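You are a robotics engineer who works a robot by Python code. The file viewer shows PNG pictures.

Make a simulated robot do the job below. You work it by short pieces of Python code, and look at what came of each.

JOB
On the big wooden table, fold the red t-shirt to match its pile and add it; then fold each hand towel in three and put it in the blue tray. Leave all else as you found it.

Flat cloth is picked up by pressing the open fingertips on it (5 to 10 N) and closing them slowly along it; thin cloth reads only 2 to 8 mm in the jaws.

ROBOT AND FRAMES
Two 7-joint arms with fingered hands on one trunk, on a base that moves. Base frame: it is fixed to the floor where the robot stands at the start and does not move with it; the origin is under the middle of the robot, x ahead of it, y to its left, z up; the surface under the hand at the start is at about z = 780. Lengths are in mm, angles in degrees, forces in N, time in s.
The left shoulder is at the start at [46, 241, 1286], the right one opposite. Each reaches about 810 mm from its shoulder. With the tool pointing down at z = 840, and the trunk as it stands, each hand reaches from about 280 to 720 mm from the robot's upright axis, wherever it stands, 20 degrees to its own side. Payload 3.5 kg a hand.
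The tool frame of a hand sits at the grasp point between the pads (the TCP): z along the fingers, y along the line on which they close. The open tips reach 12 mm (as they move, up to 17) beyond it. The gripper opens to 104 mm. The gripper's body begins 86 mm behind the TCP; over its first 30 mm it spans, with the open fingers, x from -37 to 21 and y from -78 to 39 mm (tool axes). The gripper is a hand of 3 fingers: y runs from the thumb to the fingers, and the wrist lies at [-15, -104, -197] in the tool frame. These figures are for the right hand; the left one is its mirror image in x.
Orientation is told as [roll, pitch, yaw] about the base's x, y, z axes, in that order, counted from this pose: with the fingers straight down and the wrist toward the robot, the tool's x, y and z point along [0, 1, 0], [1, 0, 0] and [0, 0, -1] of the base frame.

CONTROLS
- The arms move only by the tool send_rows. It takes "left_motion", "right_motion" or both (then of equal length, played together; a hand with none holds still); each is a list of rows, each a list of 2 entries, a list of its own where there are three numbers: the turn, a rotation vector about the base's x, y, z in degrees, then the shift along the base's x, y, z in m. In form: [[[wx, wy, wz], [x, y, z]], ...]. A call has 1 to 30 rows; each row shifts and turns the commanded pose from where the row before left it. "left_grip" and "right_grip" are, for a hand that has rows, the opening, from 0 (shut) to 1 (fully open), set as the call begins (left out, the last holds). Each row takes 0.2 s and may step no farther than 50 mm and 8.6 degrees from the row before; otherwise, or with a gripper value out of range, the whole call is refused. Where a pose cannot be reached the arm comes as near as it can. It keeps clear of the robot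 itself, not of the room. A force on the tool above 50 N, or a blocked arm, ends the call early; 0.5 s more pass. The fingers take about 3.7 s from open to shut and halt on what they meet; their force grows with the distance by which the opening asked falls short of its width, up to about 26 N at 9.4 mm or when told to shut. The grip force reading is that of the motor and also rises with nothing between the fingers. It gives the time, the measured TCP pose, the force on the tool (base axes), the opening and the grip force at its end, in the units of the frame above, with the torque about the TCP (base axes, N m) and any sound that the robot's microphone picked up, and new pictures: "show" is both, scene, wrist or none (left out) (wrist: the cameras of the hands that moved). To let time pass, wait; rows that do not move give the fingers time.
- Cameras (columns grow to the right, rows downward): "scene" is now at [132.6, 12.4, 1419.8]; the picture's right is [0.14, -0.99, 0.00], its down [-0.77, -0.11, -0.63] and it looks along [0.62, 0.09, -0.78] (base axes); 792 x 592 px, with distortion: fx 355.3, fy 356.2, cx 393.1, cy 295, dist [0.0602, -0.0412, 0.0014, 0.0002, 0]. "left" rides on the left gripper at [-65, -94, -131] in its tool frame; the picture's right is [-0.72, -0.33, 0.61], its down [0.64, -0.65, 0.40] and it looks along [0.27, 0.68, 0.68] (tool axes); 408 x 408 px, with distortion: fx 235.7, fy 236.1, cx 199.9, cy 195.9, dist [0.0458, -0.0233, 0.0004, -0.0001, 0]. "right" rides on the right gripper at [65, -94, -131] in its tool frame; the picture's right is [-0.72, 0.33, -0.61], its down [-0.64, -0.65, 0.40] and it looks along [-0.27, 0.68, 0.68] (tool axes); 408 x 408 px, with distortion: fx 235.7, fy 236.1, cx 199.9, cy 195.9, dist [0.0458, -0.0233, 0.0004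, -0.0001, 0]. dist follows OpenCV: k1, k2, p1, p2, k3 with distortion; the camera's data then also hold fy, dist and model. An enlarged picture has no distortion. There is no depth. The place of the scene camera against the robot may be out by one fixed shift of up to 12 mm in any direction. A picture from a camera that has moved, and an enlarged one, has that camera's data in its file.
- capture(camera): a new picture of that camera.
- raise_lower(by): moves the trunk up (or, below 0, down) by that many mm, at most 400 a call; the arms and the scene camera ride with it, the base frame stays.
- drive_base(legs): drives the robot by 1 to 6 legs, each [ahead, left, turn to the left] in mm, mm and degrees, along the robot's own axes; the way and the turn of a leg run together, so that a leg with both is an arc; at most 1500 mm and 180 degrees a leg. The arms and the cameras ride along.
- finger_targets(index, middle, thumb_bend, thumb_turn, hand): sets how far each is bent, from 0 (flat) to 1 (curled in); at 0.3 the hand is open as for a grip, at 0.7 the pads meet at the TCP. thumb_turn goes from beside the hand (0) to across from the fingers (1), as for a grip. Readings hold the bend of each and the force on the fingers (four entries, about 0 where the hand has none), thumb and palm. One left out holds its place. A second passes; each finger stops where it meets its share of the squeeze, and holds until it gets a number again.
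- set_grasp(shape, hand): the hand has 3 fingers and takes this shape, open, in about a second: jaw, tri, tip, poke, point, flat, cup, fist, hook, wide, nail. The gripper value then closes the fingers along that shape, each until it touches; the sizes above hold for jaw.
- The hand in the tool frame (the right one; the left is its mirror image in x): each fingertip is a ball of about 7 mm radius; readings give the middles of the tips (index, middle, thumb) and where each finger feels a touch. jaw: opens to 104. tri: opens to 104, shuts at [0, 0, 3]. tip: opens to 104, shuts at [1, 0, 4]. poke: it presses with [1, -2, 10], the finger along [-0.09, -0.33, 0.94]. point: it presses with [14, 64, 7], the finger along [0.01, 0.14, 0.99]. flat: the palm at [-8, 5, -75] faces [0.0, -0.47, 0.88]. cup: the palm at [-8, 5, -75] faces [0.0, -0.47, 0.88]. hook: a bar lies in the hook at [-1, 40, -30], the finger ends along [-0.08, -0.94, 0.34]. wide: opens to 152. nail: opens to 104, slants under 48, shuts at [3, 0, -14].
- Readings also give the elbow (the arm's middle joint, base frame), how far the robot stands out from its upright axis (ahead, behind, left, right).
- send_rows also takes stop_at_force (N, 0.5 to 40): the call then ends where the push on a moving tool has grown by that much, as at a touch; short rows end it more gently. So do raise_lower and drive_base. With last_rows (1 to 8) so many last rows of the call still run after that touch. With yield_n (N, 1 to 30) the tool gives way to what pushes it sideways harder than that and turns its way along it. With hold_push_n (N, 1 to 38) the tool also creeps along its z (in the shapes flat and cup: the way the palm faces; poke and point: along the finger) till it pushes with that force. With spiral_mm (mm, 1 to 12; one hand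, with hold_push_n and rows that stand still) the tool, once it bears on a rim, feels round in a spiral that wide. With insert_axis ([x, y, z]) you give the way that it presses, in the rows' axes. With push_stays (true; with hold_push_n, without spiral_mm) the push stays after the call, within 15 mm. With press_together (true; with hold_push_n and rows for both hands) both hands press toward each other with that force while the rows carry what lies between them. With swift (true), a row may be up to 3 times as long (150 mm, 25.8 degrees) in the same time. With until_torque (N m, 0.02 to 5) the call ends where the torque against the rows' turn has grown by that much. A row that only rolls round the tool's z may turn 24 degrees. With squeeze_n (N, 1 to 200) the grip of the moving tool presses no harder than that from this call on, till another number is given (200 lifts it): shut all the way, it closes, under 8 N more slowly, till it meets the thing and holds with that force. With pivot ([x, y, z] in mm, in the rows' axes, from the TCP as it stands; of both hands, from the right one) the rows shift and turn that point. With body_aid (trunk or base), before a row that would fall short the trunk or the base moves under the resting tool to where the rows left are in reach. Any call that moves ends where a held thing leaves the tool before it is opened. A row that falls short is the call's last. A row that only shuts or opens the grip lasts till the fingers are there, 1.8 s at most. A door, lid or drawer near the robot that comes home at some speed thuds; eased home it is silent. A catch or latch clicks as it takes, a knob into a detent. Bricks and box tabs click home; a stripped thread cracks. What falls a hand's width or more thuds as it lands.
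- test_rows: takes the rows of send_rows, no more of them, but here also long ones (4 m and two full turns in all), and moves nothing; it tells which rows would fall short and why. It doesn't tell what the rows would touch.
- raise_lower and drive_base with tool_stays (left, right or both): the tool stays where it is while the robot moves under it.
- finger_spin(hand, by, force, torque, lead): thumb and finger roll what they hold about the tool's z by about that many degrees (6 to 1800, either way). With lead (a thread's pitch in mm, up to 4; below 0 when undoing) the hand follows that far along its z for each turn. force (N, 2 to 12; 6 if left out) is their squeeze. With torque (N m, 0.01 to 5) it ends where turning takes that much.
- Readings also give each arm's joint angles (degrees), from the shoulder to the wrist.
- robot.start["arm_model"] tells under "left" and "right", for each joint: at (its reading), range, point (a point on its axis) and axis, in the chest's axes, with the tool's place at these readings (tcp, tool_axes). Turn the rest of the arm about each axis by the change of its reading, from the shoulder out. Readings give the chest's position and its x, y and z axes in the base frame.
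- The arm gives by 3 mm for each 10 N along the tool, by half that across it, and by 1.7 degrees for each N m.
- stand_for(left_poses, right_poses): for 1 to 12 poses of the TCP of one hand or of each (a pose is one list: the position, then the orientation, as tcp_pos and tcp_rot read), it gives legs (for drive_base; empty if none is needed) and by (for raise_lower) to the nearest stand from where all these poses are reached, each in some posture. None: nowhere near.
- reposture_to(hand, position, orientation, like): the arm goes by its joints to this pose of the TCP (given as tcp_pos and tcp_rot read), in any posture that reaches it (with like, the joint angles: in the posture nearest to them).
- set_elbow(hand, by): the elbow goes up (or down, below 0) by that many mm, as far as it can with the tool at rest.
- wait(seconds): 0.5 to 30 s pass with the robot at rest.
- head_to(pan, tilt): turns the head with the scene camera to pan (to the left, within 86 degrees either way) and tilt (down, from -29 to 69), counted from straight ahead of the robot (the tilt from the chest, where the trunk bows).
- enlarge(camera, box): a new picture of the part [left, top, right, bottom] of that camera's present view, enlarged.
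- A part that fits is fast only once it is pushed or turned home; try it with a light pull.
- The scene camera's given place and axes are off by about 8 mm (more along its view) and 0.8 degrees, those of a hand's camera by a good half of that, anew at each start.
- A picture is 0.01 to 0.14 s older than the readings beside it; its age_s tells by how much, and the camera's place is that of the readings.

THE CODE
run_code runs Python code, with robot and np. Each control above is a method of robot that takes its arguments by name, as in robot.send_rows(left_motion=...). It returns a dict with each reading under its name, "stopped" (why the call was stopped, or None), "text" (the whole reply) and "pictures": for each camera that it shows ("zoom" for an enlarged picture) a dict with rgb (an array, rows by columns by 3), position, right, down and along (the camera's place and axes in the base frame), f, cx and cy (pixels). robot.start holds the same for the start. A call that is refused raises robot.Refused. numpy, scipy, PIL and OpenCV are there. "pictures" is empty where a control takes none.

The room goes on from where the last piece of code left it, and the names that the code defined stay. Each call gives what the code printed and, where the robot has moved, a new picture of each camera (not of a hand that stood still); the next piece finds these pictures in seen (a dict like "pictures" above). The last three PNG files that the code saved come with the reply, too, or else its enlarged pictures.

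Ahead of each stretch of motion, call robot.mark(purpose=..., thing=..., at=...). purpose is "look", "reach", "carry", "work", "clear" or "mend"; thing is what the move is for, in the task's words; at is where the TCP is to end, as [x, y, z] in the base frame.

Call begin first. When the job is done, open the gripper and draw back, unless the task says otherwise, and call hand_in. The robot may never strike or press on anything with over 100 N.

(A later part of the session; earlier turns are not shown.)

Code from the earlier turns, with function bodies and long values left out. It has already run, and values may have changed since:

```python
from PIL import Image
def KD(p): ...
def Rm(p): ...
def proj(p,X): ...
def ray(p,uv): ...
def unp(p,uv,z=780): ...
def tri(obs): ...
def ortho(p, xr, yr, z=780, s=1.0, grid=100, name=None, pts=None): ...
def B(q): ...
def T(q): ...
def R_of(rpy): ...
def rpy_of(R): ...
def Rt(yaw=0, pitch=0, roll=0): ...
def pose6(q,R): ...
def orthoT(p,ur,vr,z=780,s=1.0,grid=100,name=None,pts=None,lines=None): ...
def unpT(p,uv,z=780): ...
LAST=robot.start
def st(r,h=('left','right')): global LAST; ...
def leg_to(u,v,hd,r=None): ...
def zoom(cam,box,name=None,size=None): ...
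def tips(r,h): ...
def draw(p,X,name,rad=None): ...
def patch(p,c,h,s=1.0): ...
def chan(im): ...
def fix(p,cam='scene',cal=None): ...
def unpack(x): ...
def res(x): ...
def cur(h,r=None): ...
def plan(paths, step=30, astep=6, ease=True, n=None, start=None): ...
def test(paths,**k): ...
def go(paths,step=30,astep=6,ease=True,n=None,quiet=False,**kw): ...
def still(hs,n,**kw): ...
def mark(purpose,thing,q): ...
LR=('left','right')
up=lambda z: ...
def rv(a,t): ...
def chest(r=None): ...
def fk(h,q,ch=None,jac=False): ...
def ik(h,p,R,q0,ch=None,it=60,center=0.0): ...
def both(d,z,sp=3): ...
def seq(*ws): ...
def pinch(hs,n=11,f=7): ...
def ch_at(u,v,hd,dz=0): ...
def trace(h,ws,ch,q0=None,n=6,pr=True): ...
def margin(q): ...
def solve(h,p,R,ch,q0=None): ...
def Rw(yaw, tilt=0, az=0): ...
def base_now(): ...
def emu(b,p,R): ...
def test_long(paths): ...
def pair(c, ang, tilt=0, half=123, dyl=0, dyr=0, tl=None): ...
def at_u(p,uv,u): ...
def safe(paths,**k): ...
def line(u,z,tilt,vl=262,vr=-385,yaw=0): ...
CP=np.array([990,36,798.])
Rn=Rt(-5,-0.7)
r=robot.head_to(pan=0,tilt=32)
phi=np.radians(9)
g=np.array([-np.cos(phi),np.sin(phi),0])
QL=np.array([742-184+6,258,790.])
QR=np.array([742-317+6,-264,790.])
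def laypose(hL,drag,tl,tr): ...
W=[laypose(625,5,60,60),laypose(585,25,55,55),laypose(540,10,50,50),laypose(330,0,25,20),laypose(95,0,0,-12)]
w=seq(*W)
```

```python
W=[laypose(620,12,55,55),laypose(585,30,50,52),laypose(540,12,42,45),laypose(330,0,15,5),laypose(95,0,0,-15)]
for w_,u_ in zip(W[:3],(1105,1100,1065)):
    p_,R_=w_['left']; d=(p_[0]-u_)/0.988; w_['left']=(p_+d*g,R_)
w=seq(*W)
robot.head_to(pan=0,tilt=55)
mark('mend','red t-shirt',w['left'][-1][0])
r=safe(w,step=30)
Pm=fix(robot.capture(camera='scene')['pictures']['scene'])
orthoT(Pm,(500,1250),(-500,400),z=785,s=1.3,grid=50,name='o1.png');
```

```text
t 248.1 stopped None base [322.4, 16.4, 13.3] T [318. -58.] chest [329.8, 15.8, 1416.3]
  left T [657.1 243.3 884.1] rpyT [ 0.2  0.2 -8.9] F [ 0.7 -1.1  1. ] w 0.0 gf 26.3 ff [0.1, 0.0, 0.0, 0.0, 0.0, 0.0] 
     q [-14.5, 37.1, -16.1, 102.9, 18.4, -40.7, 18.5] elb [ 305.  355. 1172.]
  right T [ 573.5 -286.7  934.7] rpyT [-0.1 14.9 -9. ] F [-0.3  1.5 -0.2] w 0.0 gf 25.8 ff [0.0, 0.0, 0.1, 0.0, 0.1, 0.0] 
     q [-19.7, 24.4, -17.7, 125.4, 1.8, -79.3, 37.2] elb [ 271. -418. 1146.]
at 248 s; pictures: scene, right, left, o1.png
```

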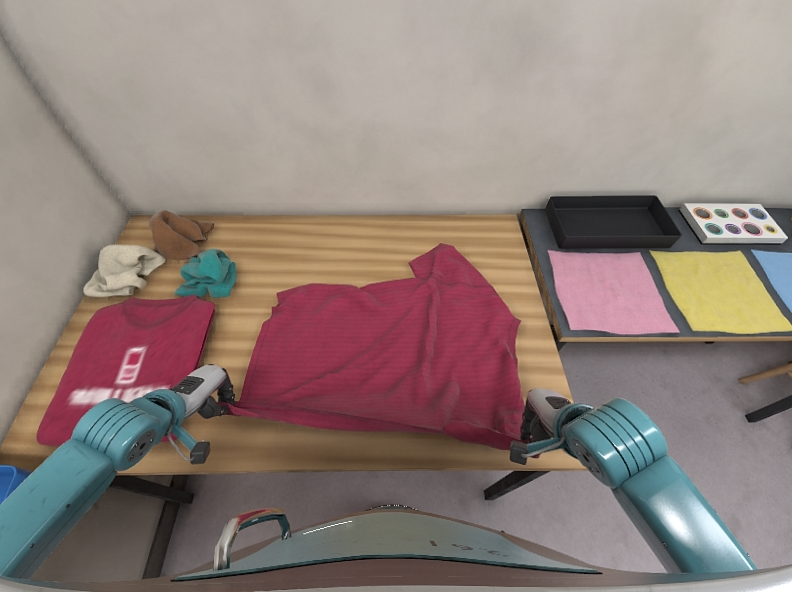

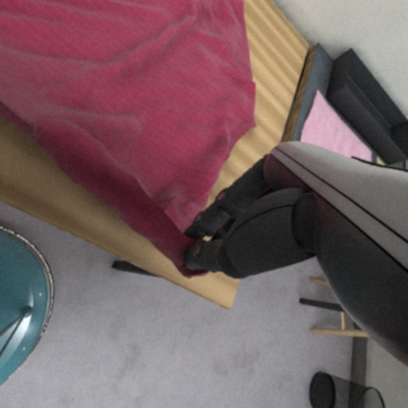

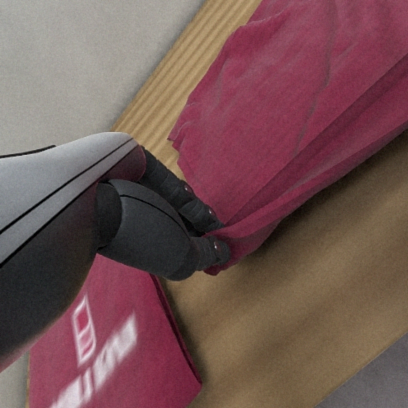

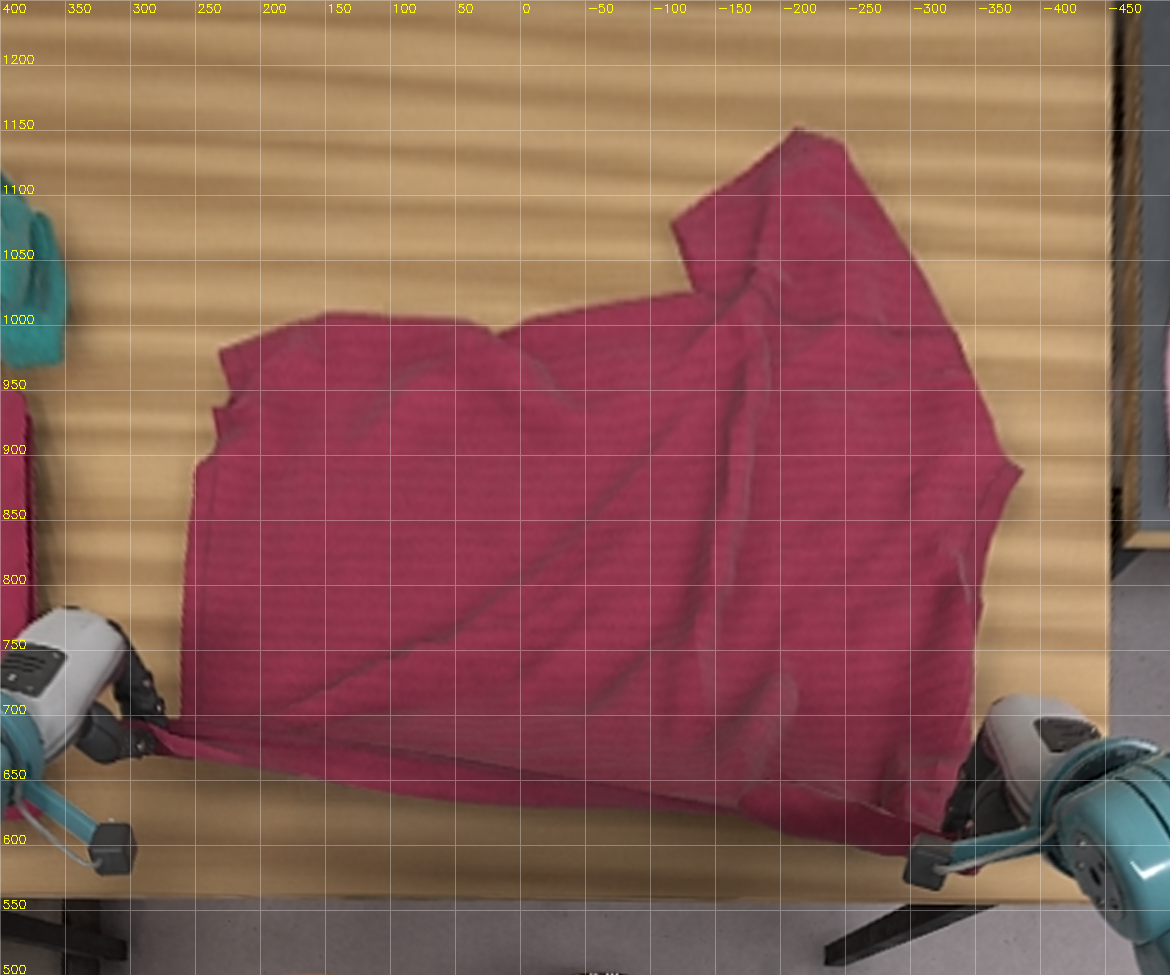

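```python
zoom('scene',[380,230,580,470],'z1.png');zoom('scene',[210,260,410,450],'z2.png');zoom('right',[100,50,300,250],'z3.png',2);
```

```text
at 248 s; pictures: z1.png, z2.png, z3.png
```

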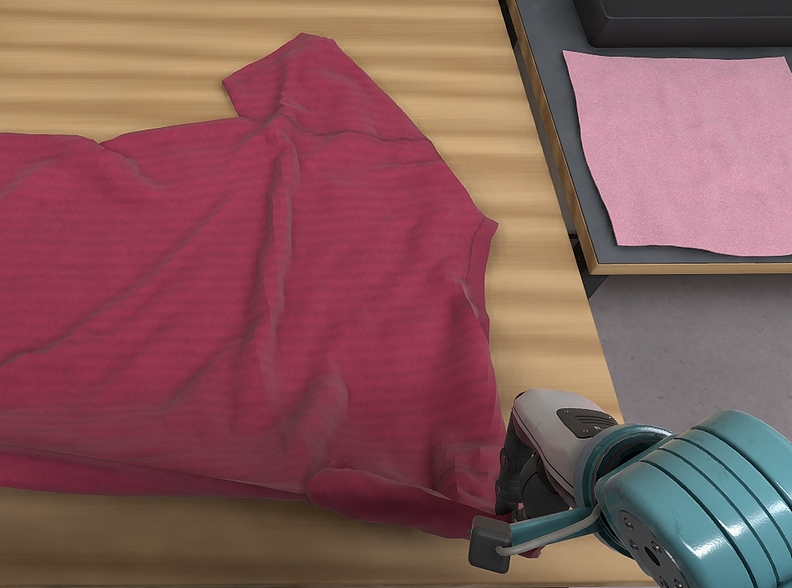

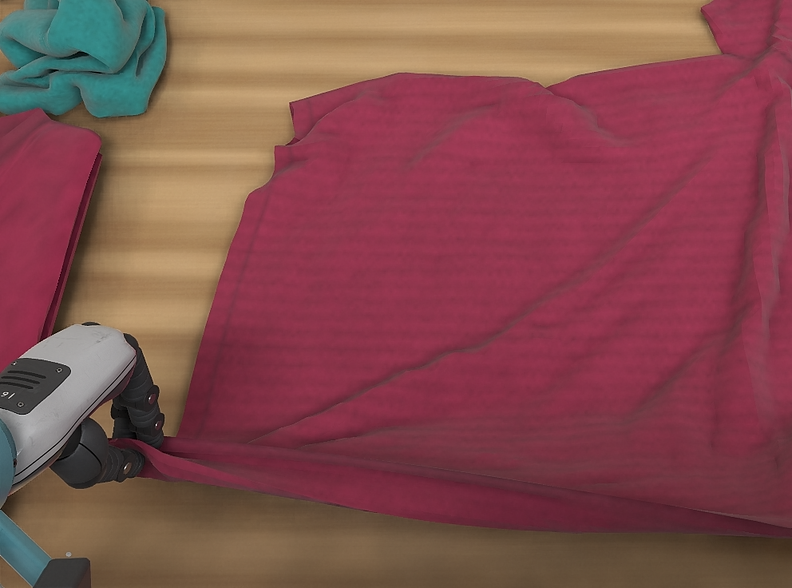

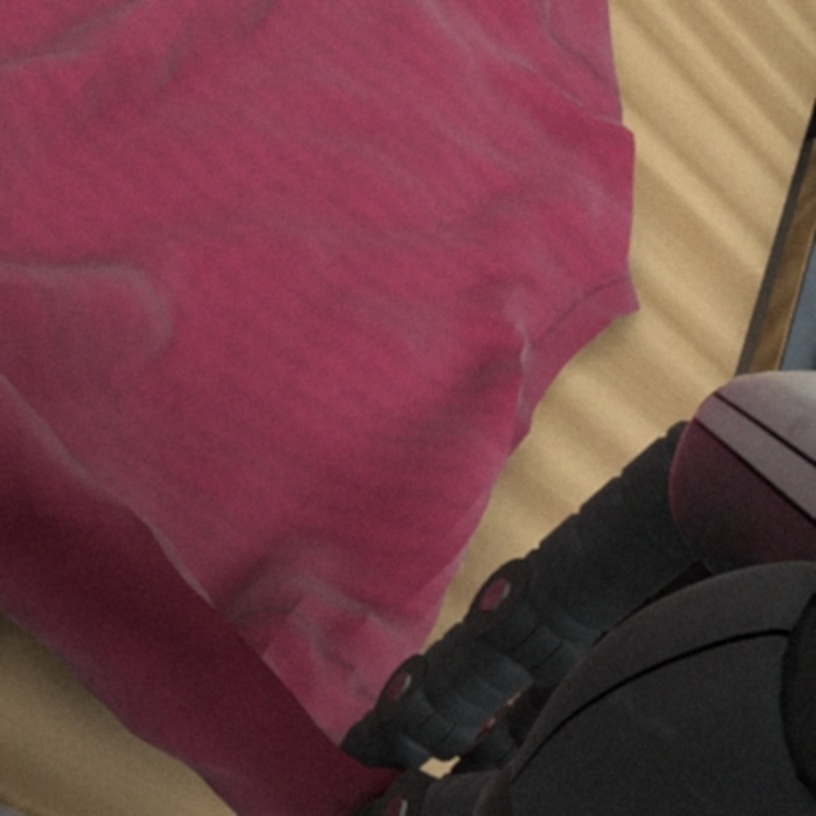

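```python
r=safe({'left':[([665,243,840],None),([690,240,808],None)],'right':[([660,-275,880],Rt(-5,8)),([760,-262,815],Rt(0,0))]},step=28)
r=still(LR,3,left_grip=0.35,right_grip=0.35)
AL=np.array([962,205,798.]);AR=np.array([962,-313,798.]);RL_=Rt(-12,-0.7);RR_=Rt(22,-0.7)
mark('mend','red t-shirt',AL)
r=safe({'left':[([700,245,880],None),([830,225,1010],RL_)],'right':[([770,-265,890],None),([840,-300,1010],RR_)]},step=35,left_grip=0.45,right_grip=0.5)
r=st(robot.raise_lower(by=-165))
r=safe({'left':[(AL+up(45),None)],'right':[(AR+up(45),None)]},step=35)
Pm=fix(robot.capture(camera='scene')['pictures']['scene'])
a=orthoT(fix(robot.capture(camera='left')['pictures']['left'],'left'),(820,1100),(50,300),z=786,s=2.2,grid=50,pts=T(tips(LAST,'left')))
b=orthoT(fix(robot.capture(camera='right')['pictures']['right'],'right'),(820,1100),(-400,-150),z=786,s=2.2,grid=50,pts=T(tips(LAST,'right')))
Image.fromarray(np.hstack([a,b])).save('o1.png')
```

```text
t 251.0 stopped None base [322.4, 16.4, 13.3] T [318. -58.] chest [329.7, 15.9, 1416.3]
  left T [689.8 240.1 808.2] rpyT [ 0.2  0.2 -8.9] F [-0.1  0.2  0.3] w 0.0 gf 25.4 ff [0.0, 0.0, 0.0, 0.1, 0.0, 0.0] 
     q [-2.5, 30.0, -23.6, 78.4, 20.1, -28.3, 12.5] elb [ 353.  321. 1148.]
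  right T [ 760.  -262.4  815.5] rpyT [0.1 0.2 0.3] F [-0.1  0.4  0.9] w 0.0 gf 26.3 ff [0.0, 0.1, 0.0, 0.0, 0.0, 0.0] 
     q [9.2, 12.7, -25.3, 69.3, -2.5, -38.0, 29.8] elb [ 411. -355. 1126.]
t 252.6 stopped None base [322.4, 16.4, 13.3] T [318. -58.] chest [329.7, 15.8, 1416.3]
  left T [690.  240.1 808.2] rpyT [ 0.2  0.2 -8.9] F [-0.3  0.1  0.3] w 37.2 gf 0.1 ff [0.0, 0.0, 0.0, 0.0, 0.0, 0.1] 
     q [-2.5, 30.0, -23.6, 78.3, 20.1, -28.4, 12.5] elb [ 354.  321. 1148.]
  right T [ 759.6 -262.7  815.5] rpyT [0.1 0.1 0.3] F [0.1 0.3 1. ] w 36.9 gf 0.1 ff [0.0, 0.0, 0.0, 0.0, 0.1, 0.0] 
     q [9.1, 12.7, -25.3, 69.4, -2.6, -38.0, 29.9] elb [ 411. -355. 1125.]
t 255.0 stopped None base [322.4, 16.4, 13.3] T [318. -58.] chest [329.7, 16.0, 1416.3]
  left T [ 830.2  224.2 1010.5] rpyT [ -0.4  -0.9 -12. ] F [ 0.1  0.3 -0.2] w 46.2 gf 0.1 ff [0.0, 0.1, 0.0, 0.0, 0.0, 0.0] 
     q [22.3, 34.9, -23.6, 91.8, 34.1, -60.7, 9.7] elb [ 461.  343. 1189.]
  right T [ 840.5 -299.8 1009.9] rpyT [-0.1 -0.8 22.1] F [-0.3 -0.1 -0.1] w 50.2 gf 0.0 ff [0.0, 0.1, 0.0, 0.0, 0.1, 0.1] 
     q [26.6, 30.4, -26.8, 88.1, 37.5, -60.9, 0.0] elb [ 482. -443. 1186.]
t 257.6 stopped None base [322.4, 16.3, 13.3] T [318. -58.] chest [355.1, 21.8, 1251.5]
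  left T [829.6 225.2 846.1] rpyT [ -0.3  -0.9 -12. ] F [ 0.4  0.2 -0.4] w 46.2 gf 0.0 ff [0.0, 0.0, 0.0, 0.0, 0.0, 0.1] 
     q [21.1, 36.9, -21.2, 98.8, 33.1, -61.9, 11.9] elb [ 464.  353. 1019.]
  right T [ 840.2 -299.7  845.8] rpyT [-0.1 -0.9 22. ] F [-0.4  0.2  0.3] w 50.2 gf 0.0 ff [0.0, 0.0, 0.0, 0.0, 0.0, 0.1] 
     q [26.1, 33.1, -26.0, 95.5, 36.4, -61.9, 3.4] elb [ 487. -455. 1016.]
t 259.4 stopped None base [322.4, 16.3, 13.3] T [318. -58.] chest [355.4, 21.9, 1251.4]
  left T [962.7 204.3 841.8] rpyT [ -0.1  -0.6 -12.1] F [-0.2  0.1  0.4] w 46.2 gf 0.0 ff [0.0, 0.0, 0.0, 0.0, 0.0, 0.0] 
     q [48.1, 20.7, -28.0, 56.6, 35.0, -53.6, -2.8] elb [ 585.  274. 1056.]
  right T [ 961.9 -312.9  841.9] rpyT [-0.1 -0.9 22.1] F [-0.1 -0.3  0.5] w 50.2 gf 0.0 ff [0.0, 0.1, 0.0, 0.0, 0.1, 0.0] 
     q [50.1, 20.6, -29.2, 53.1, 44.2, -53.0, -16.6] elb [ 590. -394. 1063.]
at 259 s; pictures: scene, right, left, o1.png
```

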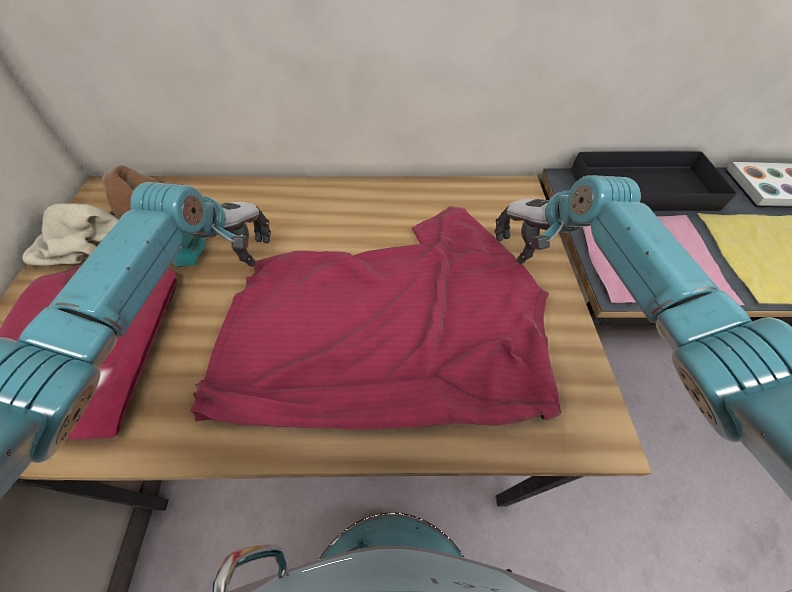

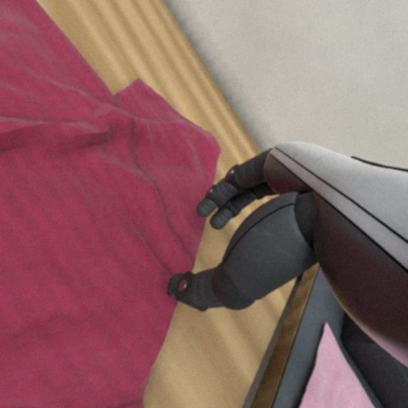

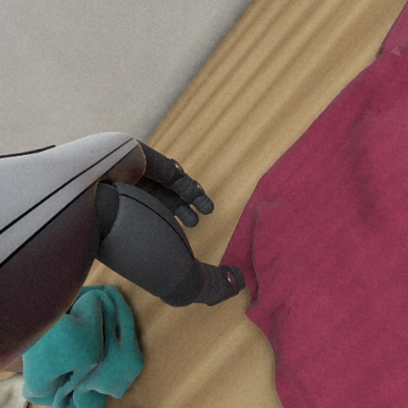

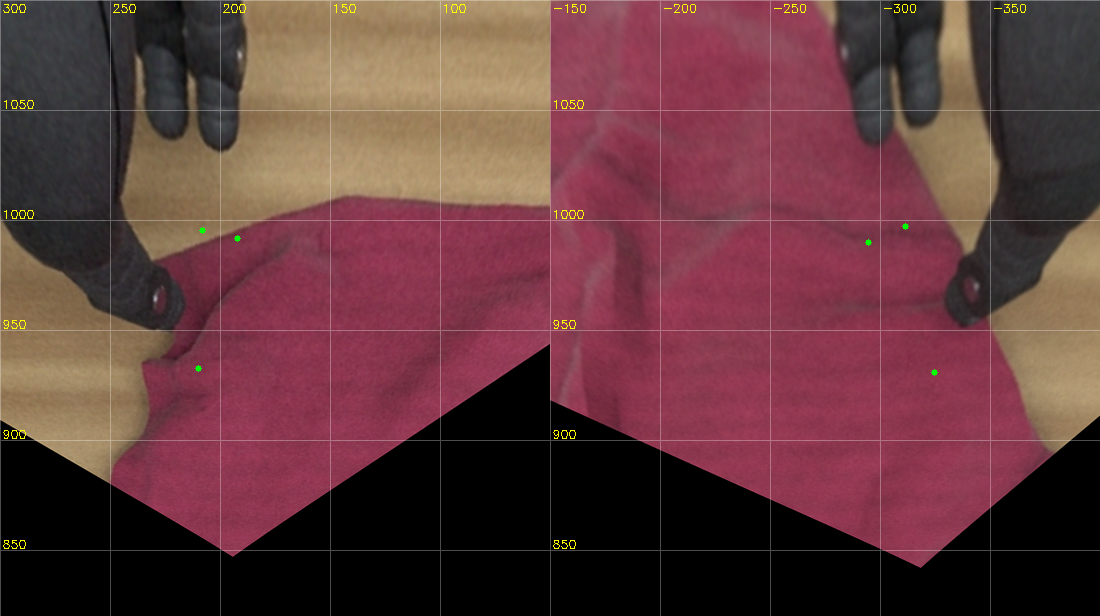

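```python
AL=np.array([976,206,798.]);AR=np.array([962,-319,798.])
r=safe({'left':[(AL+up(15),None),(AL,None)],'right':[(AR+up(15),None),(AR,None)]},step=18,left_grip=0.33,right_grip=0.45)
r=pinch(LR,n=9,f=7); print(r['left_fingertips'],r['right_fingertips'])
r=safe({'left':[([972,225,880],Rt(-8,-3))],'right':[([965,-332,880],Rt(15,-3))]},step=20)
```

```text
t 260.6 stopped None base [322.4, 16.4, 13.3] T [318. -58.] chest [355.5, 22.0, 1251.4]
  left T [975.9 206.4 798.9] rpyT [ -0.1  -0.7 -12.1] F [0.  0.2 0.3] w 35.0 gf 0.1 ff [0.0, 0.1, 0.0, 0.1, 0.0, 0.0] 
     q [52.6, 15.4, -28.0, 37.4, 38.5, -42.6, -12.2] elb [ 605.  246. 1068.]
  right T [ 961.9 -318.8  797.9] rpyT [-0.1 -0.9 22. ] F [-0.3  0.5  0.1] w 46.8 gf 0.0 ff [0.1, 0.0, 0.0, 0.0, 0.1, 0.1] 
     q [50.9, 17.3, -28.6, 40.9, 47.4, -45.1, -25.2] elb [ 597. -378. 1063.]
t 262.0 stopped None base [322.4, 16.4, 13.3] T [318. -58.] chest [354.2, 21.5, 1251.5]
  left T [976.6 206.4 794.6] rpyT [ -0.1  -0.7 -12. ] F [-0.9  0.   8.3] w 34.1 gf 0.1 ff [0.0, 0.0, 0.1, 0.0, 0.0, 0.0] 
     q [53.8, 14.4, -27.9, 33.8, 39.3, -41.0, -14.1] elb [ 609.  241. 1072.]
  right T [ 962.4 -319.3  794.3] rpyT [-0.1 -0.8 21.9] F [-0.8  0.6  7.2] w 47.1 gf 0.1 ff [0.0, 0.0, 0.1, 0.0, 0.1, 0.1] 
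     q [51.7, 16.5, -28.5, 38.1, 48.0, -44.1, -26.6] elb [ 600. -374. 1065.]
t 266.2 stopped None base [322.4, 16.4, 13.3] T [318. -58.] chest [354.1, 21.5, 1251.5]
  left T [976.7 206.5 794.2] rpyT [ -0.1  -1.  -12. ] F [-0.7 -0.3  7.6] w 0.0 gf 26.1 ff [0.0, 0.1, 0.0, 0.0, 0.0, 0.1] 
     q [53.6, 14.4, -27.8, 34.0, 39.3, -40.7, -14.1] elb [ 608.  243. 1072.]
  right T [ 962.4 -319.2  794.6] rpyT [-0.1 -0.9 21.9] F [-2.   0.7  7.4] w 0.0 gf 26.1 ff [0.0, 0.0, 0.0, 0.1, 0.0, 0.0] 
     q [51.6, 16.6, -28.5, 38.3, 48.0, -44.1, -26.6] elb [ 600. -374. 1065.]
[[-6.2, -2.9, 2.3], [10.3, 2.0, 5.0], [0.2, -9.1, 3.6]] [[6.9, -0.5, 2.9], [-6.5, 2.6, 3.5], [-0.9, -14.4, 3.6]]
t 267.8 stopped None base [322.4, 16.4, 13.3] T [318. -58.] chest [355.6, 21.9, 1251.3]
  left T [970.7 225.  876.2] rpyT [ 0.  -2.5 -8.2] F [-0.3  0.1 -0.1] w 0.0 gf 26.3 ff [0.0, 0.1, 0.0, 0.0, 0.1, 0.1] 
     q [48.5, 23.1, -25.7, 61.5, 33.0, -57.0, 1.5] elb [ 584.  286. 1061.]
  right T [ 964.4 -332.2  876.7] rpyT [-0.1 -2.8 15.1] F [-0.6  0.6  0.1] w 0.0 gf 26.5 ff [0.0, 0.0, 0.0, 0.1, 0.1, 0.0] 
     q [48.2, 23.8, -26.9, 62.8, 38.5, -56.8, -5.4] elb [ 581. -412. 1061.]
  !! left off by 4.0 []
at 268 s; pictures: scene, right, left
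```

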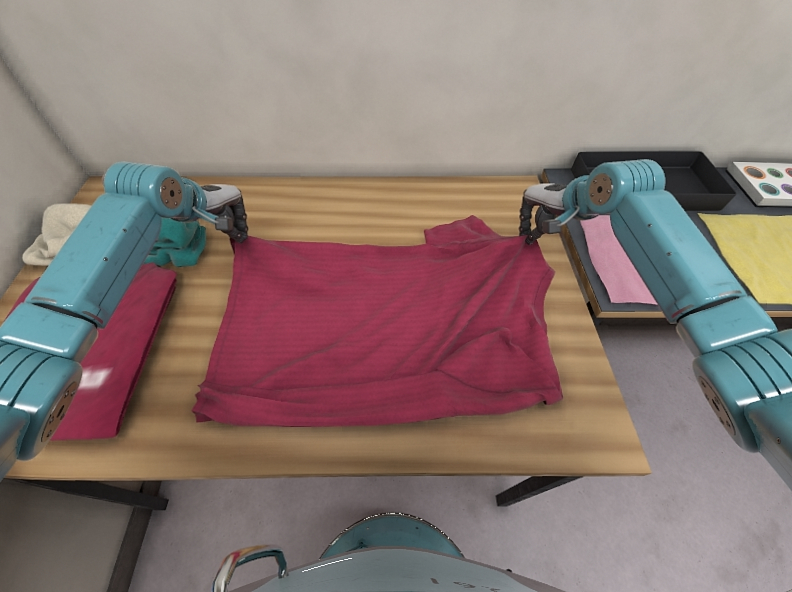

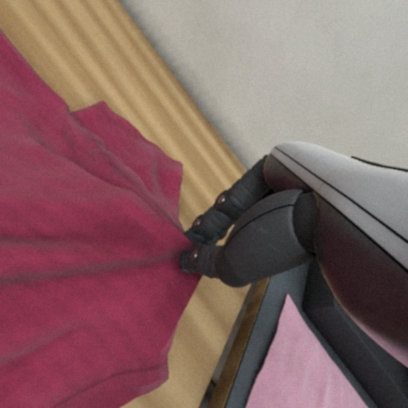

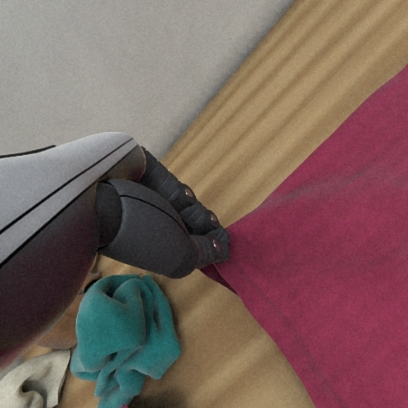

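```python
mark('mend','red t-shirt',[1090,255,1400])
r=st(robot.raise_lower(by=130))
r=safe({'left':[([1000,248,1200],Rw(0,25)),([1095,254,1400],Rw(0,50))],'right':[([1000,-346,1160],Rw(3,25)),([1095,-349,1348],Rw(0,50))]},step=30)
r=robot.head_to(pan=0,tilt=40)
```

```text
t 270.8 stopped None base [322.4, 16.4, 13.3] T [318. -58.] chest [333.6, 16.7, 1381.8]
  left T [ 971.5  224.3 1004.5] rpyT [-0.1 -2.9 -8.3] F [ 0.2 -0.1 -0.2] w 0.0 gf 26.2 ff [0.0, 0.0, 0.0, 0.0, 0.0, 0.0] 
     q [49.0, 17.0, -19.2, 50.2, 29.6, -54.1, -6.4] elb [ 580.  259. 1204.]
  right T [ 964.8 -332.1 1005.2] rpyT [ 0.  -2.8 15.1] F [-0.9  0.2  0. ] w 0.0 gf 25.5 ff [0.1, 0.2, 0.1, 0.0, 0.0, 0.0] 
     q [48.8, 17.9, -21.2, 51.3, 35.9, -55.0, -13.2] elb [ 579. -385. 1203.]
t 275.3 stopped None base [322.4, 16.4, 13.3] T [318. -58.] chest [333.3, 16.6, 1381.8]
  left T [1094.6  254.6 1401.7] rpyT [  0.  -49.9  -0. ] F [-0.9 -0.9 -1.5] w 0.0 gf 26.1 ff [0.0, 0.0, 0.1, 0.1, 0.0, 0.1] 
     q [72.7, 17.3, -13.3, 55.6, 20.6, -37.6, 1.3] elb [ 631.  263. 1313.]
  right T [1095.2 -348.5 1348.6] rpyT [  0.1 -50.    0.1] F [ 0.  -0.3 -1.2] w 0.0 gf 26.4 ff [0.0, 0.0, 0.0, 0.1, 0.0, 0.0] 
     q [65.6, 15.0, -13.7, 59.1, 14.7, -33.6, 6.4] elb [ 623. -372. 1277.]
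at 277 s; pictures: scene, right, left
```

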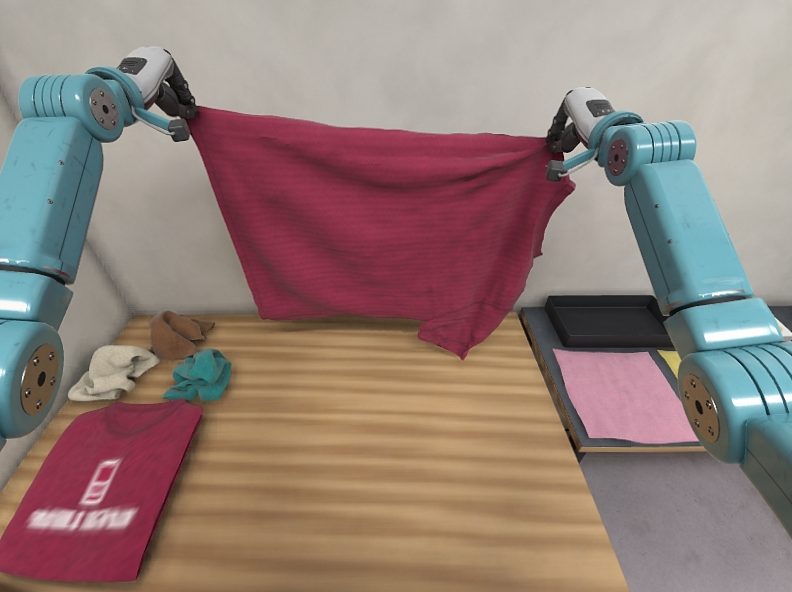

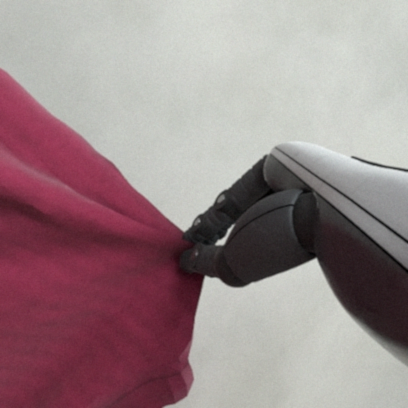

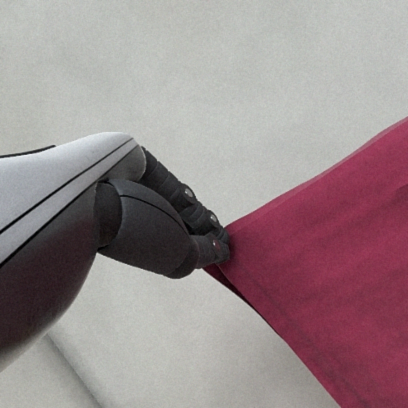

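```python
robot.head_to(pan=0,tilt=55)
def l2(u,z,tilt,dz=52): return {'left':([u,260,z+dz],Rw(0,tilt)),'right':([u,-356,z],Rw(0,tilt))}
w=seq(l2(1112,1330,55),l2(1068,1298,48),l2(850,1130,15),l2(625,925,-12),l2(602,850,-10,30),l2(600,818,-8,5))
mark('mend','red t-shirt',w['left'][-1][0])
r=safe(w,step=30)
Pm=fix(robot.capture(camera='scene')['pictures']['scene'])
orthoT(Pm,(500,1250),(-500,400),z=785,s=1.3,grid=50,name='o1.png');
```

```text
t 285.3 stopped None base [322.4, 16.4, 13.3] T [318. -58.] chest [333.2, 16.6, 1381.8]
  left T [599.6 259.9 822.7] rpyT [0.1 7.9 0. ] F [-0.1 -0.6  0.8] w 0.0 gf 26.3 ff [0.0, 0.0, 0.0, 0.0, 0.0, 0.1] 
     q [-23.1, 24.8, -2.9, 104.3, 15.8, -48.6, 11.5] elb [ 259.  305. 1120.]
  right T [ 599.8 -356.2  818.4] rpyT [-0.2  8.  -0.2] F [0.2 1.6 0.2] w 0.0 gf 26.3 ff [0.0, 0.0, 0.0, 0.1, 0.0, 0.0] 
     q [-22.0, 23.6, -7.1, 104.7, 10.5, -49.3, 16.3] elb [ 262. -418. 1115.]
at 286 s; pictures: scene, right, left, o1.png
```

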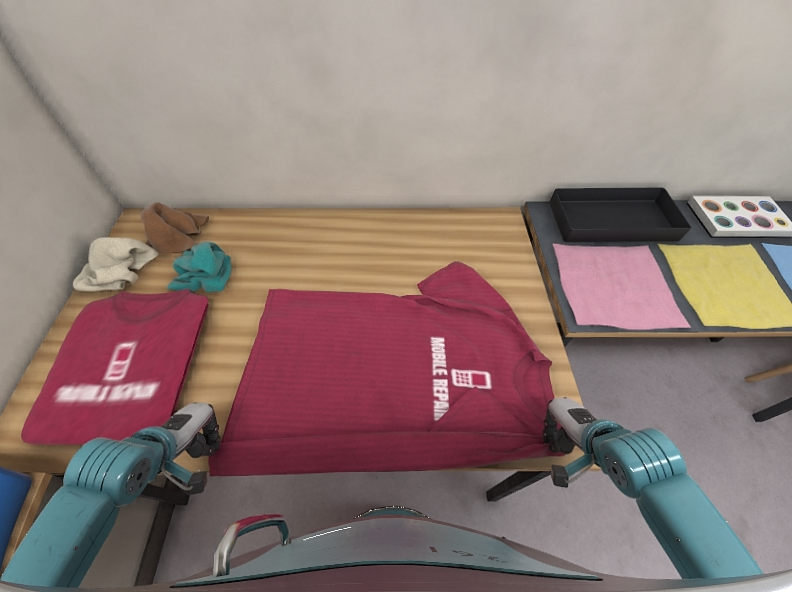

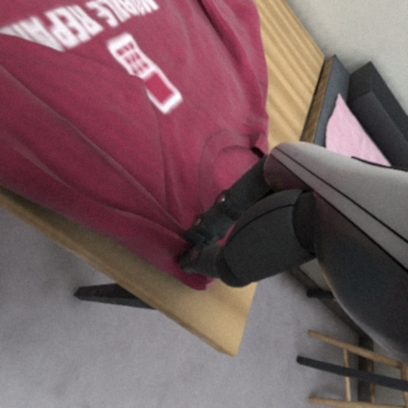

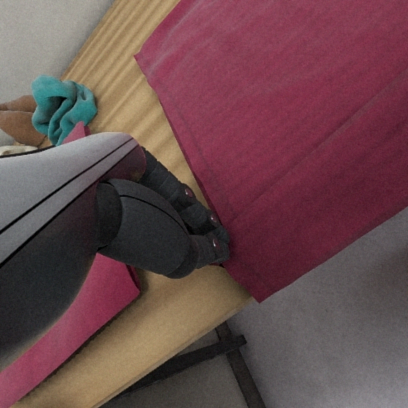

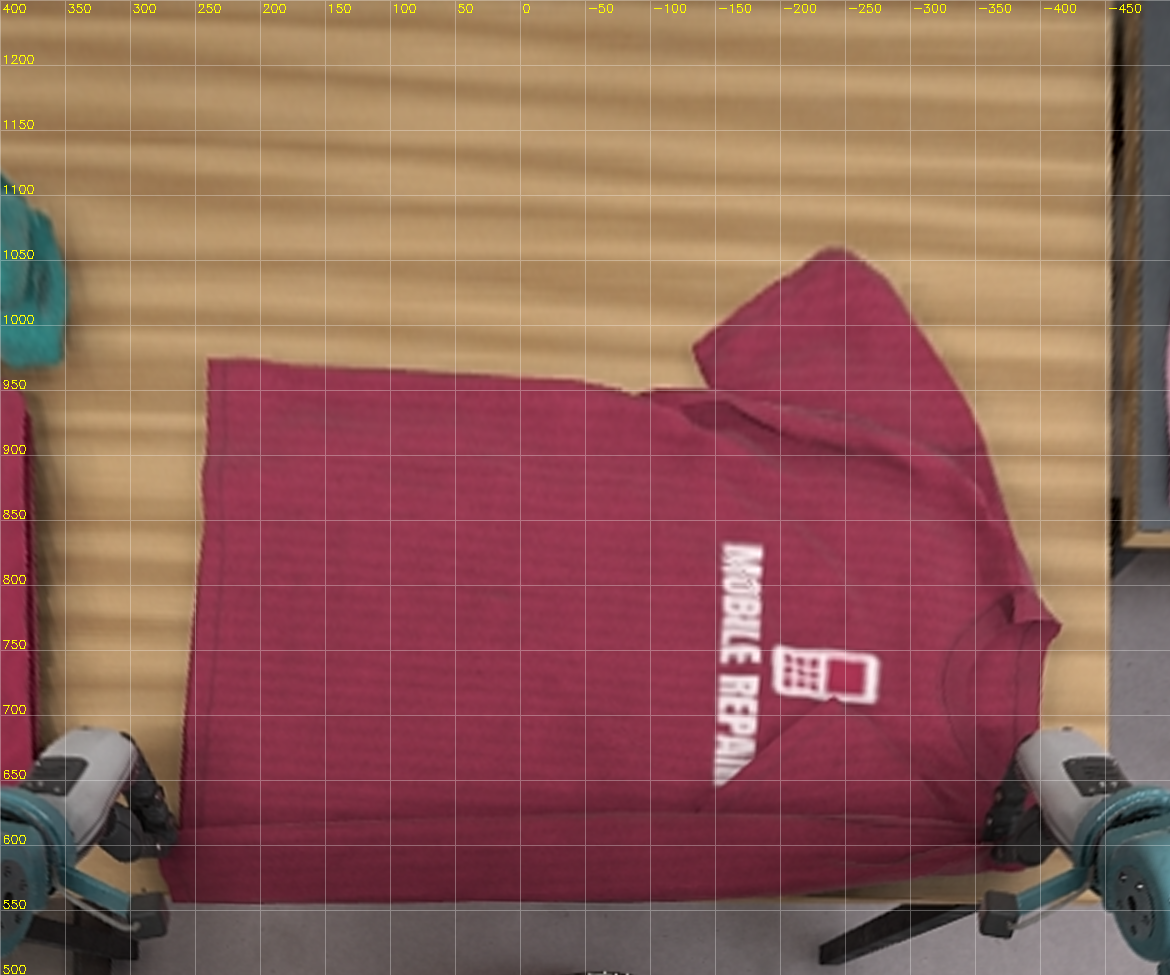

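```python
r=still(LR,3,left_grip=0.3,right_grip=0.3)
pl,pr=cur('left')[0],cur('right')[0]
AL=np.array([868,222,798.]);AR=np.array([836,-365,798.]);RL_=Rt(-2,-0.7);RR_=Rt(14,-0.7)
mark('reach','red t-shirt',AL)
r=safe({'left':[(pl+[10,8,55],None),([740,240,950],RL_),([850,222,940],None)],'right':[(pr+[10,-8,55],None),([720,-365,950],Rt(5,0)),([825,-365,940],RR_)]},step=35,left_grip=0.5,right_grip=0.42)
r=st(robot.raise_lower(by=-90))
a=orthoT(fix(robot.capture(camera='left')['pictures']['left'],'left'),(750,1030),(50,300),z=786,s=2.2,grid=50,pts=[AL])
b=orthoT(fix(robot.capture(camera='right')['pictures']['right'],'right'),(720,1000),(-450,-200),z=786,s=2.2,grid=50,pts=[AR])
Image.fromarray(np.hstack([a,b])).save('o1.png'); zoom('right',[90,150,290,350],'z1.png',2);
```

```text
t 287.2 stopped None base [322.4, 16.4, 13.3] T [318. -58.] chest [333.1, 16.6, 1381.8]
  left T [599.5 260.1 822.7] rpyT [0.1 7.9 0. ] F [0.1 0.2 0.8] w 31.6 gf 0.1 ff [0.0, 0.0, 0.0, 0.1, 0.1, 0.0] 
     q [-23.1, 24.7, -2.9, 104.3, 15.7, -48.7, 11.5] elb [ 259.  305. 1120.]
  right T [ 599.8 -356.3  818.6] rpyT [-0.2  8.  -0.2] F [-0.2  0.9  0.4] w 31.9 gf 0.0 ff [0.0, 0.0, 0.1, 0.0, 0.0, 0.0] 
     q [-22.0, 23.6, -7.1, 104.7, 10.5, -49.4, 16.3] elb [ 262. -418. 1115.]
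t 289.9 stopped None base [322.4, 16.4, 13.3] T [318. -58.] chest [333.0, 16.5, 1381.8]
  left T [849.9 221.8 939.9] rpyT [ 0.  -0.3 -1.9] F [-0.3  0.5  0.2] w 50.8 gf 0.1 ff [0.1, 0.0, 0.1, 0.0, 0.1, 0.0] 
     q [20.8, 20.1, -12.8, 83.8, 17.6, -61.7, 9.0] elb [ 468.  278. 1121.]
  right T [ 824.8 -365.   940.2] rpyT [ 0.3 -0.7 14.1] F [0.1 0.3 0.4] w 42.8 gf 0.0 ff [0.0, 0.0, 0.1, 0.0, 0.1, 0.0] 
     q [17.8, 29.7, -14.6, 86.5, 34.8, -57.9, -3.7] elb [ 448. -444. 1134.]
t 291.5 stopped None base [322.4, 16.4, 13.3] T [318. -58.] chest [346.5, 19.8, 1291.6]
  left T [849.7 222.  851.2] rpyT [ 0.  -0.5 -1.9] F [0.1 0.2 0. ] w 50.8 gf 0.0 ff [0.1, 0.0, 0.0, 0.0, 0.0, 0.0] 
     q [20.1, 20.8, -12.0, 88.2, 17.3, -62.9, 9.8] elb [ 468.  281. 1025.]
  right T [ 824.5 -365.1  850.5] rpyT [ 0.2 -0.8 14. ] F [-0.5 -0.1 -0.7] w 42.8 gf 0.1 ff [0.0, 0.0, 0.0, 0.0, 0.0, 0.1] 
     q [17.9, 33.8, -17.6, 90.4, 35.6, -56.4, 1.0] elb [ 450. -462. 1049.]
at 292 s; pictures: scene, right, left, o1.png, z1.png
```

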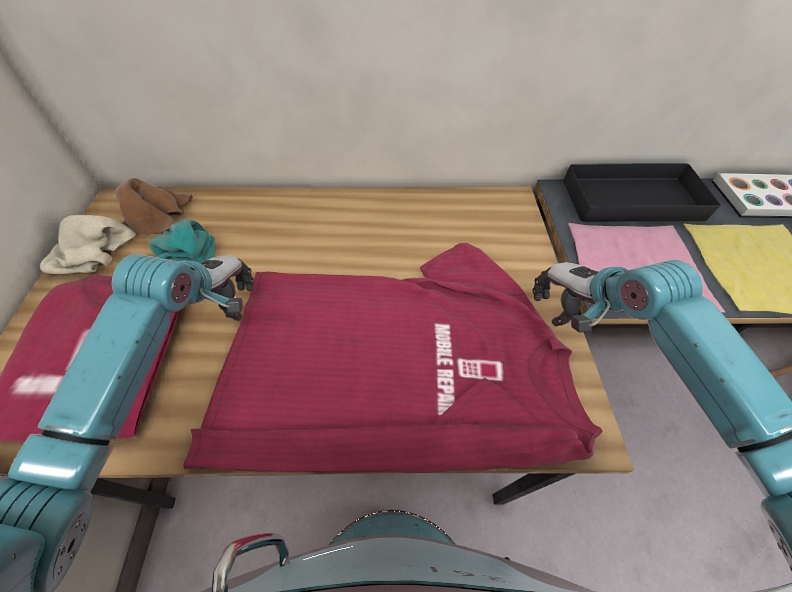

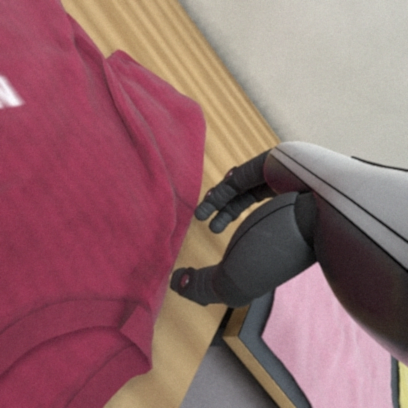

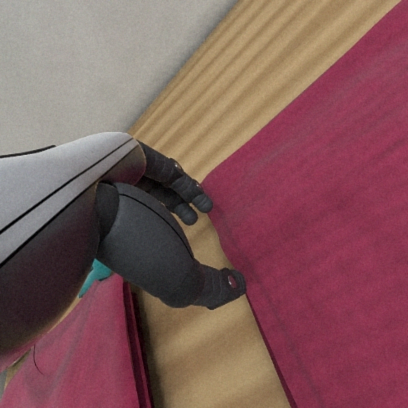

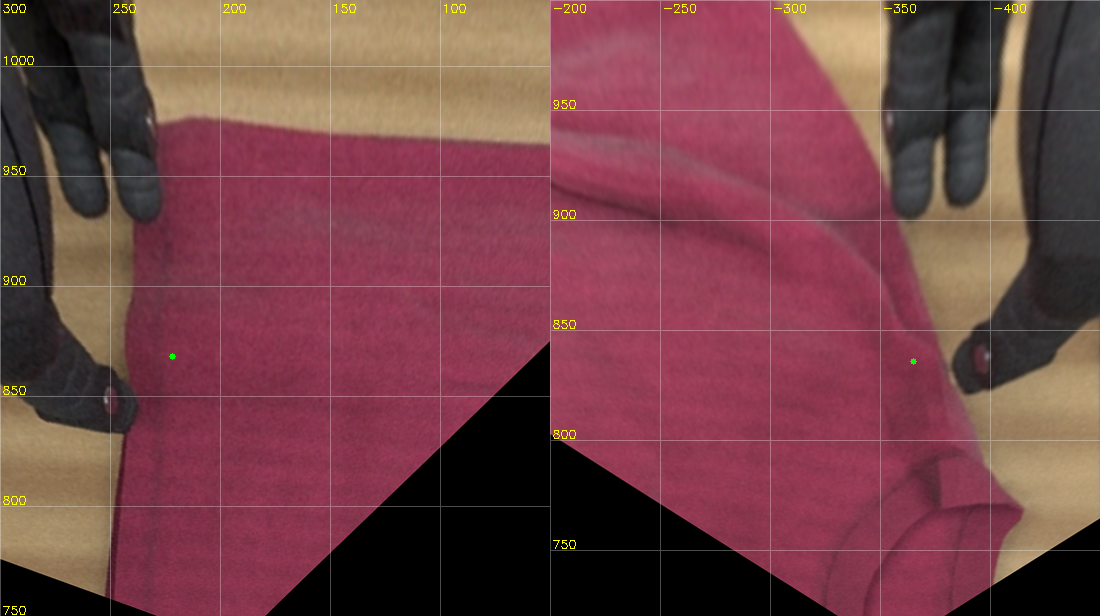

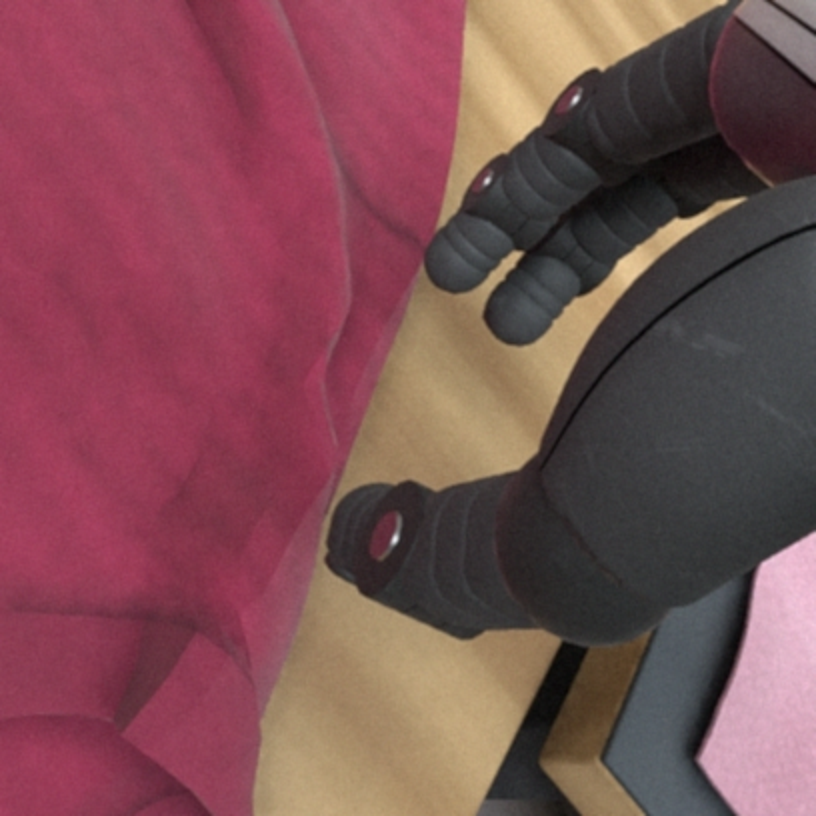

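```python
AL=np.array([868,220,798.]);AR=np.array([837,-359,800.]);RR_=Rt(18,-0.7)
r=safe({'left':[(AL+up(18),None),(AL,None)],'right':[(AR+up(18),RR_),(AR,None)]},step=20)
mark('work','red t-shirt',[1190,255,1320])
r=pinch(LR,n=10,f=8); print(r['left_fingertips'],r['right_fingertips'])
r=safe({'left':[([885,228,880],Rt(0,-3))],'right':[([862,-360,880],Rt(10,-3))]},step=20)
```

```text
t 292.8 stopped None base [322.4, 16.4, 13.3] T [318. -58.] chest [347.1, 19.9, 1291.6]
  left T [868.6 220.2 796.9] rpyT [ 0.  -0.4 -1.9] F [0.2 0.1 0.3] w 50.8 gf 0.0 ff [0.0, 0.2, 0.0, 0.1, 0.0, 0.0] 
     q [23.7, 17.5, -13.9, 72.4, 16.6, -51.4, 6.9] elb [ 487.  264. 1027.]
  right T [ 837.4 -359.3  799.8] rpyT [-0.2 -0.6 18.1] F [-0.5  0.5  0.1] w 42.8 gf 0.0 ff [0.1, 0.0, 0.1, 0.0, 0.0, 0.0] 
     q [21.5, 30.2, -21.7, 76.7, 39.6, -47.6, -9.3] elb [ 468. -443. 1045.]
t 294.0 stopped None base [322.4, 16.3, 13.3] T [318. -58.] chest [345.3, 19.6, 1291.8]
  left T [869.4 220.  793.4] rpyT [-0.  -0.6 -1.9] F [-1.2  0.3  8.7] w 51.5 gf 0.0 ff [0.0, 0.0, 0.1, 0.0, 0.0, 0.0] 
     q [24.1, 17.2, -14.0, 70.8, 16.6, -50.3, 6.7] elb [ 489.  263. 1028.]
  right T [ 838.  -359.1  793.3] rpyT [-0.1 -0.9 18. ] F [-1.7  0.1  8.5] w 43.4 gf 0.2 ff [0.0, 0.1, 0.0, 0.0, 0.0, 0.1] 
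     q [21.8, 29.6, -22.0, 74.6, 39.9, -46.0, -10.3] elb [ 469. -441. 1044.]
t 298.6 stopped None base [322.4, 16.4, 13.3] T [318. -58.] chest [345.6, 19.6, 1291.7]
  left T [869.3 220.4 793.5] rpyT [-0.  -0.7 -1.9] F [-0.7  1.   8.2] w 0.0 gf 25.8 ff [0.0, 0.1, 0.0, 0.0, 0.0, 0.1] 
     q [24.0, 17.3, -14.0, 71.1, 16.6, -50.2, 6.7] elb [ 488.  263. 1027.]
  right T [ 838.6 -358.2  793.6] rpyT [-0.2 -0.9 18. ] F [-1.   0.5  7.5] w 0.0 gf 25.9 ff [0.0, 0.1, 0.0, 0.1, 0.0, 0.0] 
     q [21.9, 29.5, -22.0, 74.7, 39.7, -46.1, -10.2] elb [ 469. -441. 1044.]
[[-5.9, 1.2, 3.2], [6.8, 2.1, 5.2], [0.5, -12.6, 2.9]] [[6.0, 2.0, 4.2], [-13.2, 0.8, 4.1], [-0.5, -11.4, 2.7]]
t 300.2 stopped None base [322.4, 16.4, 13.3] T [318. -58.] chest [347.1, 19.9, 1291.6]
  left T [884.6 228.1 875.9] rpyT [ 0.1 -2.8  0. ] F [-0.1 -0.3 -0.6] w 0.0 gf 25.9 ff [0.0, 0.1, 0.0, 0.0, 0.0, 0.0] 
     q [25.8, 19.7, -11.7, 84.2, 16.4, -62.9, 10.0] elb [ 495.  277. 1035.]
  right T [ 860.6 -360.7  875.2] rpyT [ 0.  -2.8 10. ] F [-0.5  1.   0. ] w 0.0 gf 25.6 ff [0.0, 0.0, 0.0, 0.0, 0.0, 0.1] 
     q [23.6, 30.6, -17.7, 87.8, 31.3, -58.6, 4.7] elb [ 477. -448. 1051.]
  !! left off by 4.1 []
  !! right off by 5.0 []
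at 301 s; pictures: scene, right, left
```

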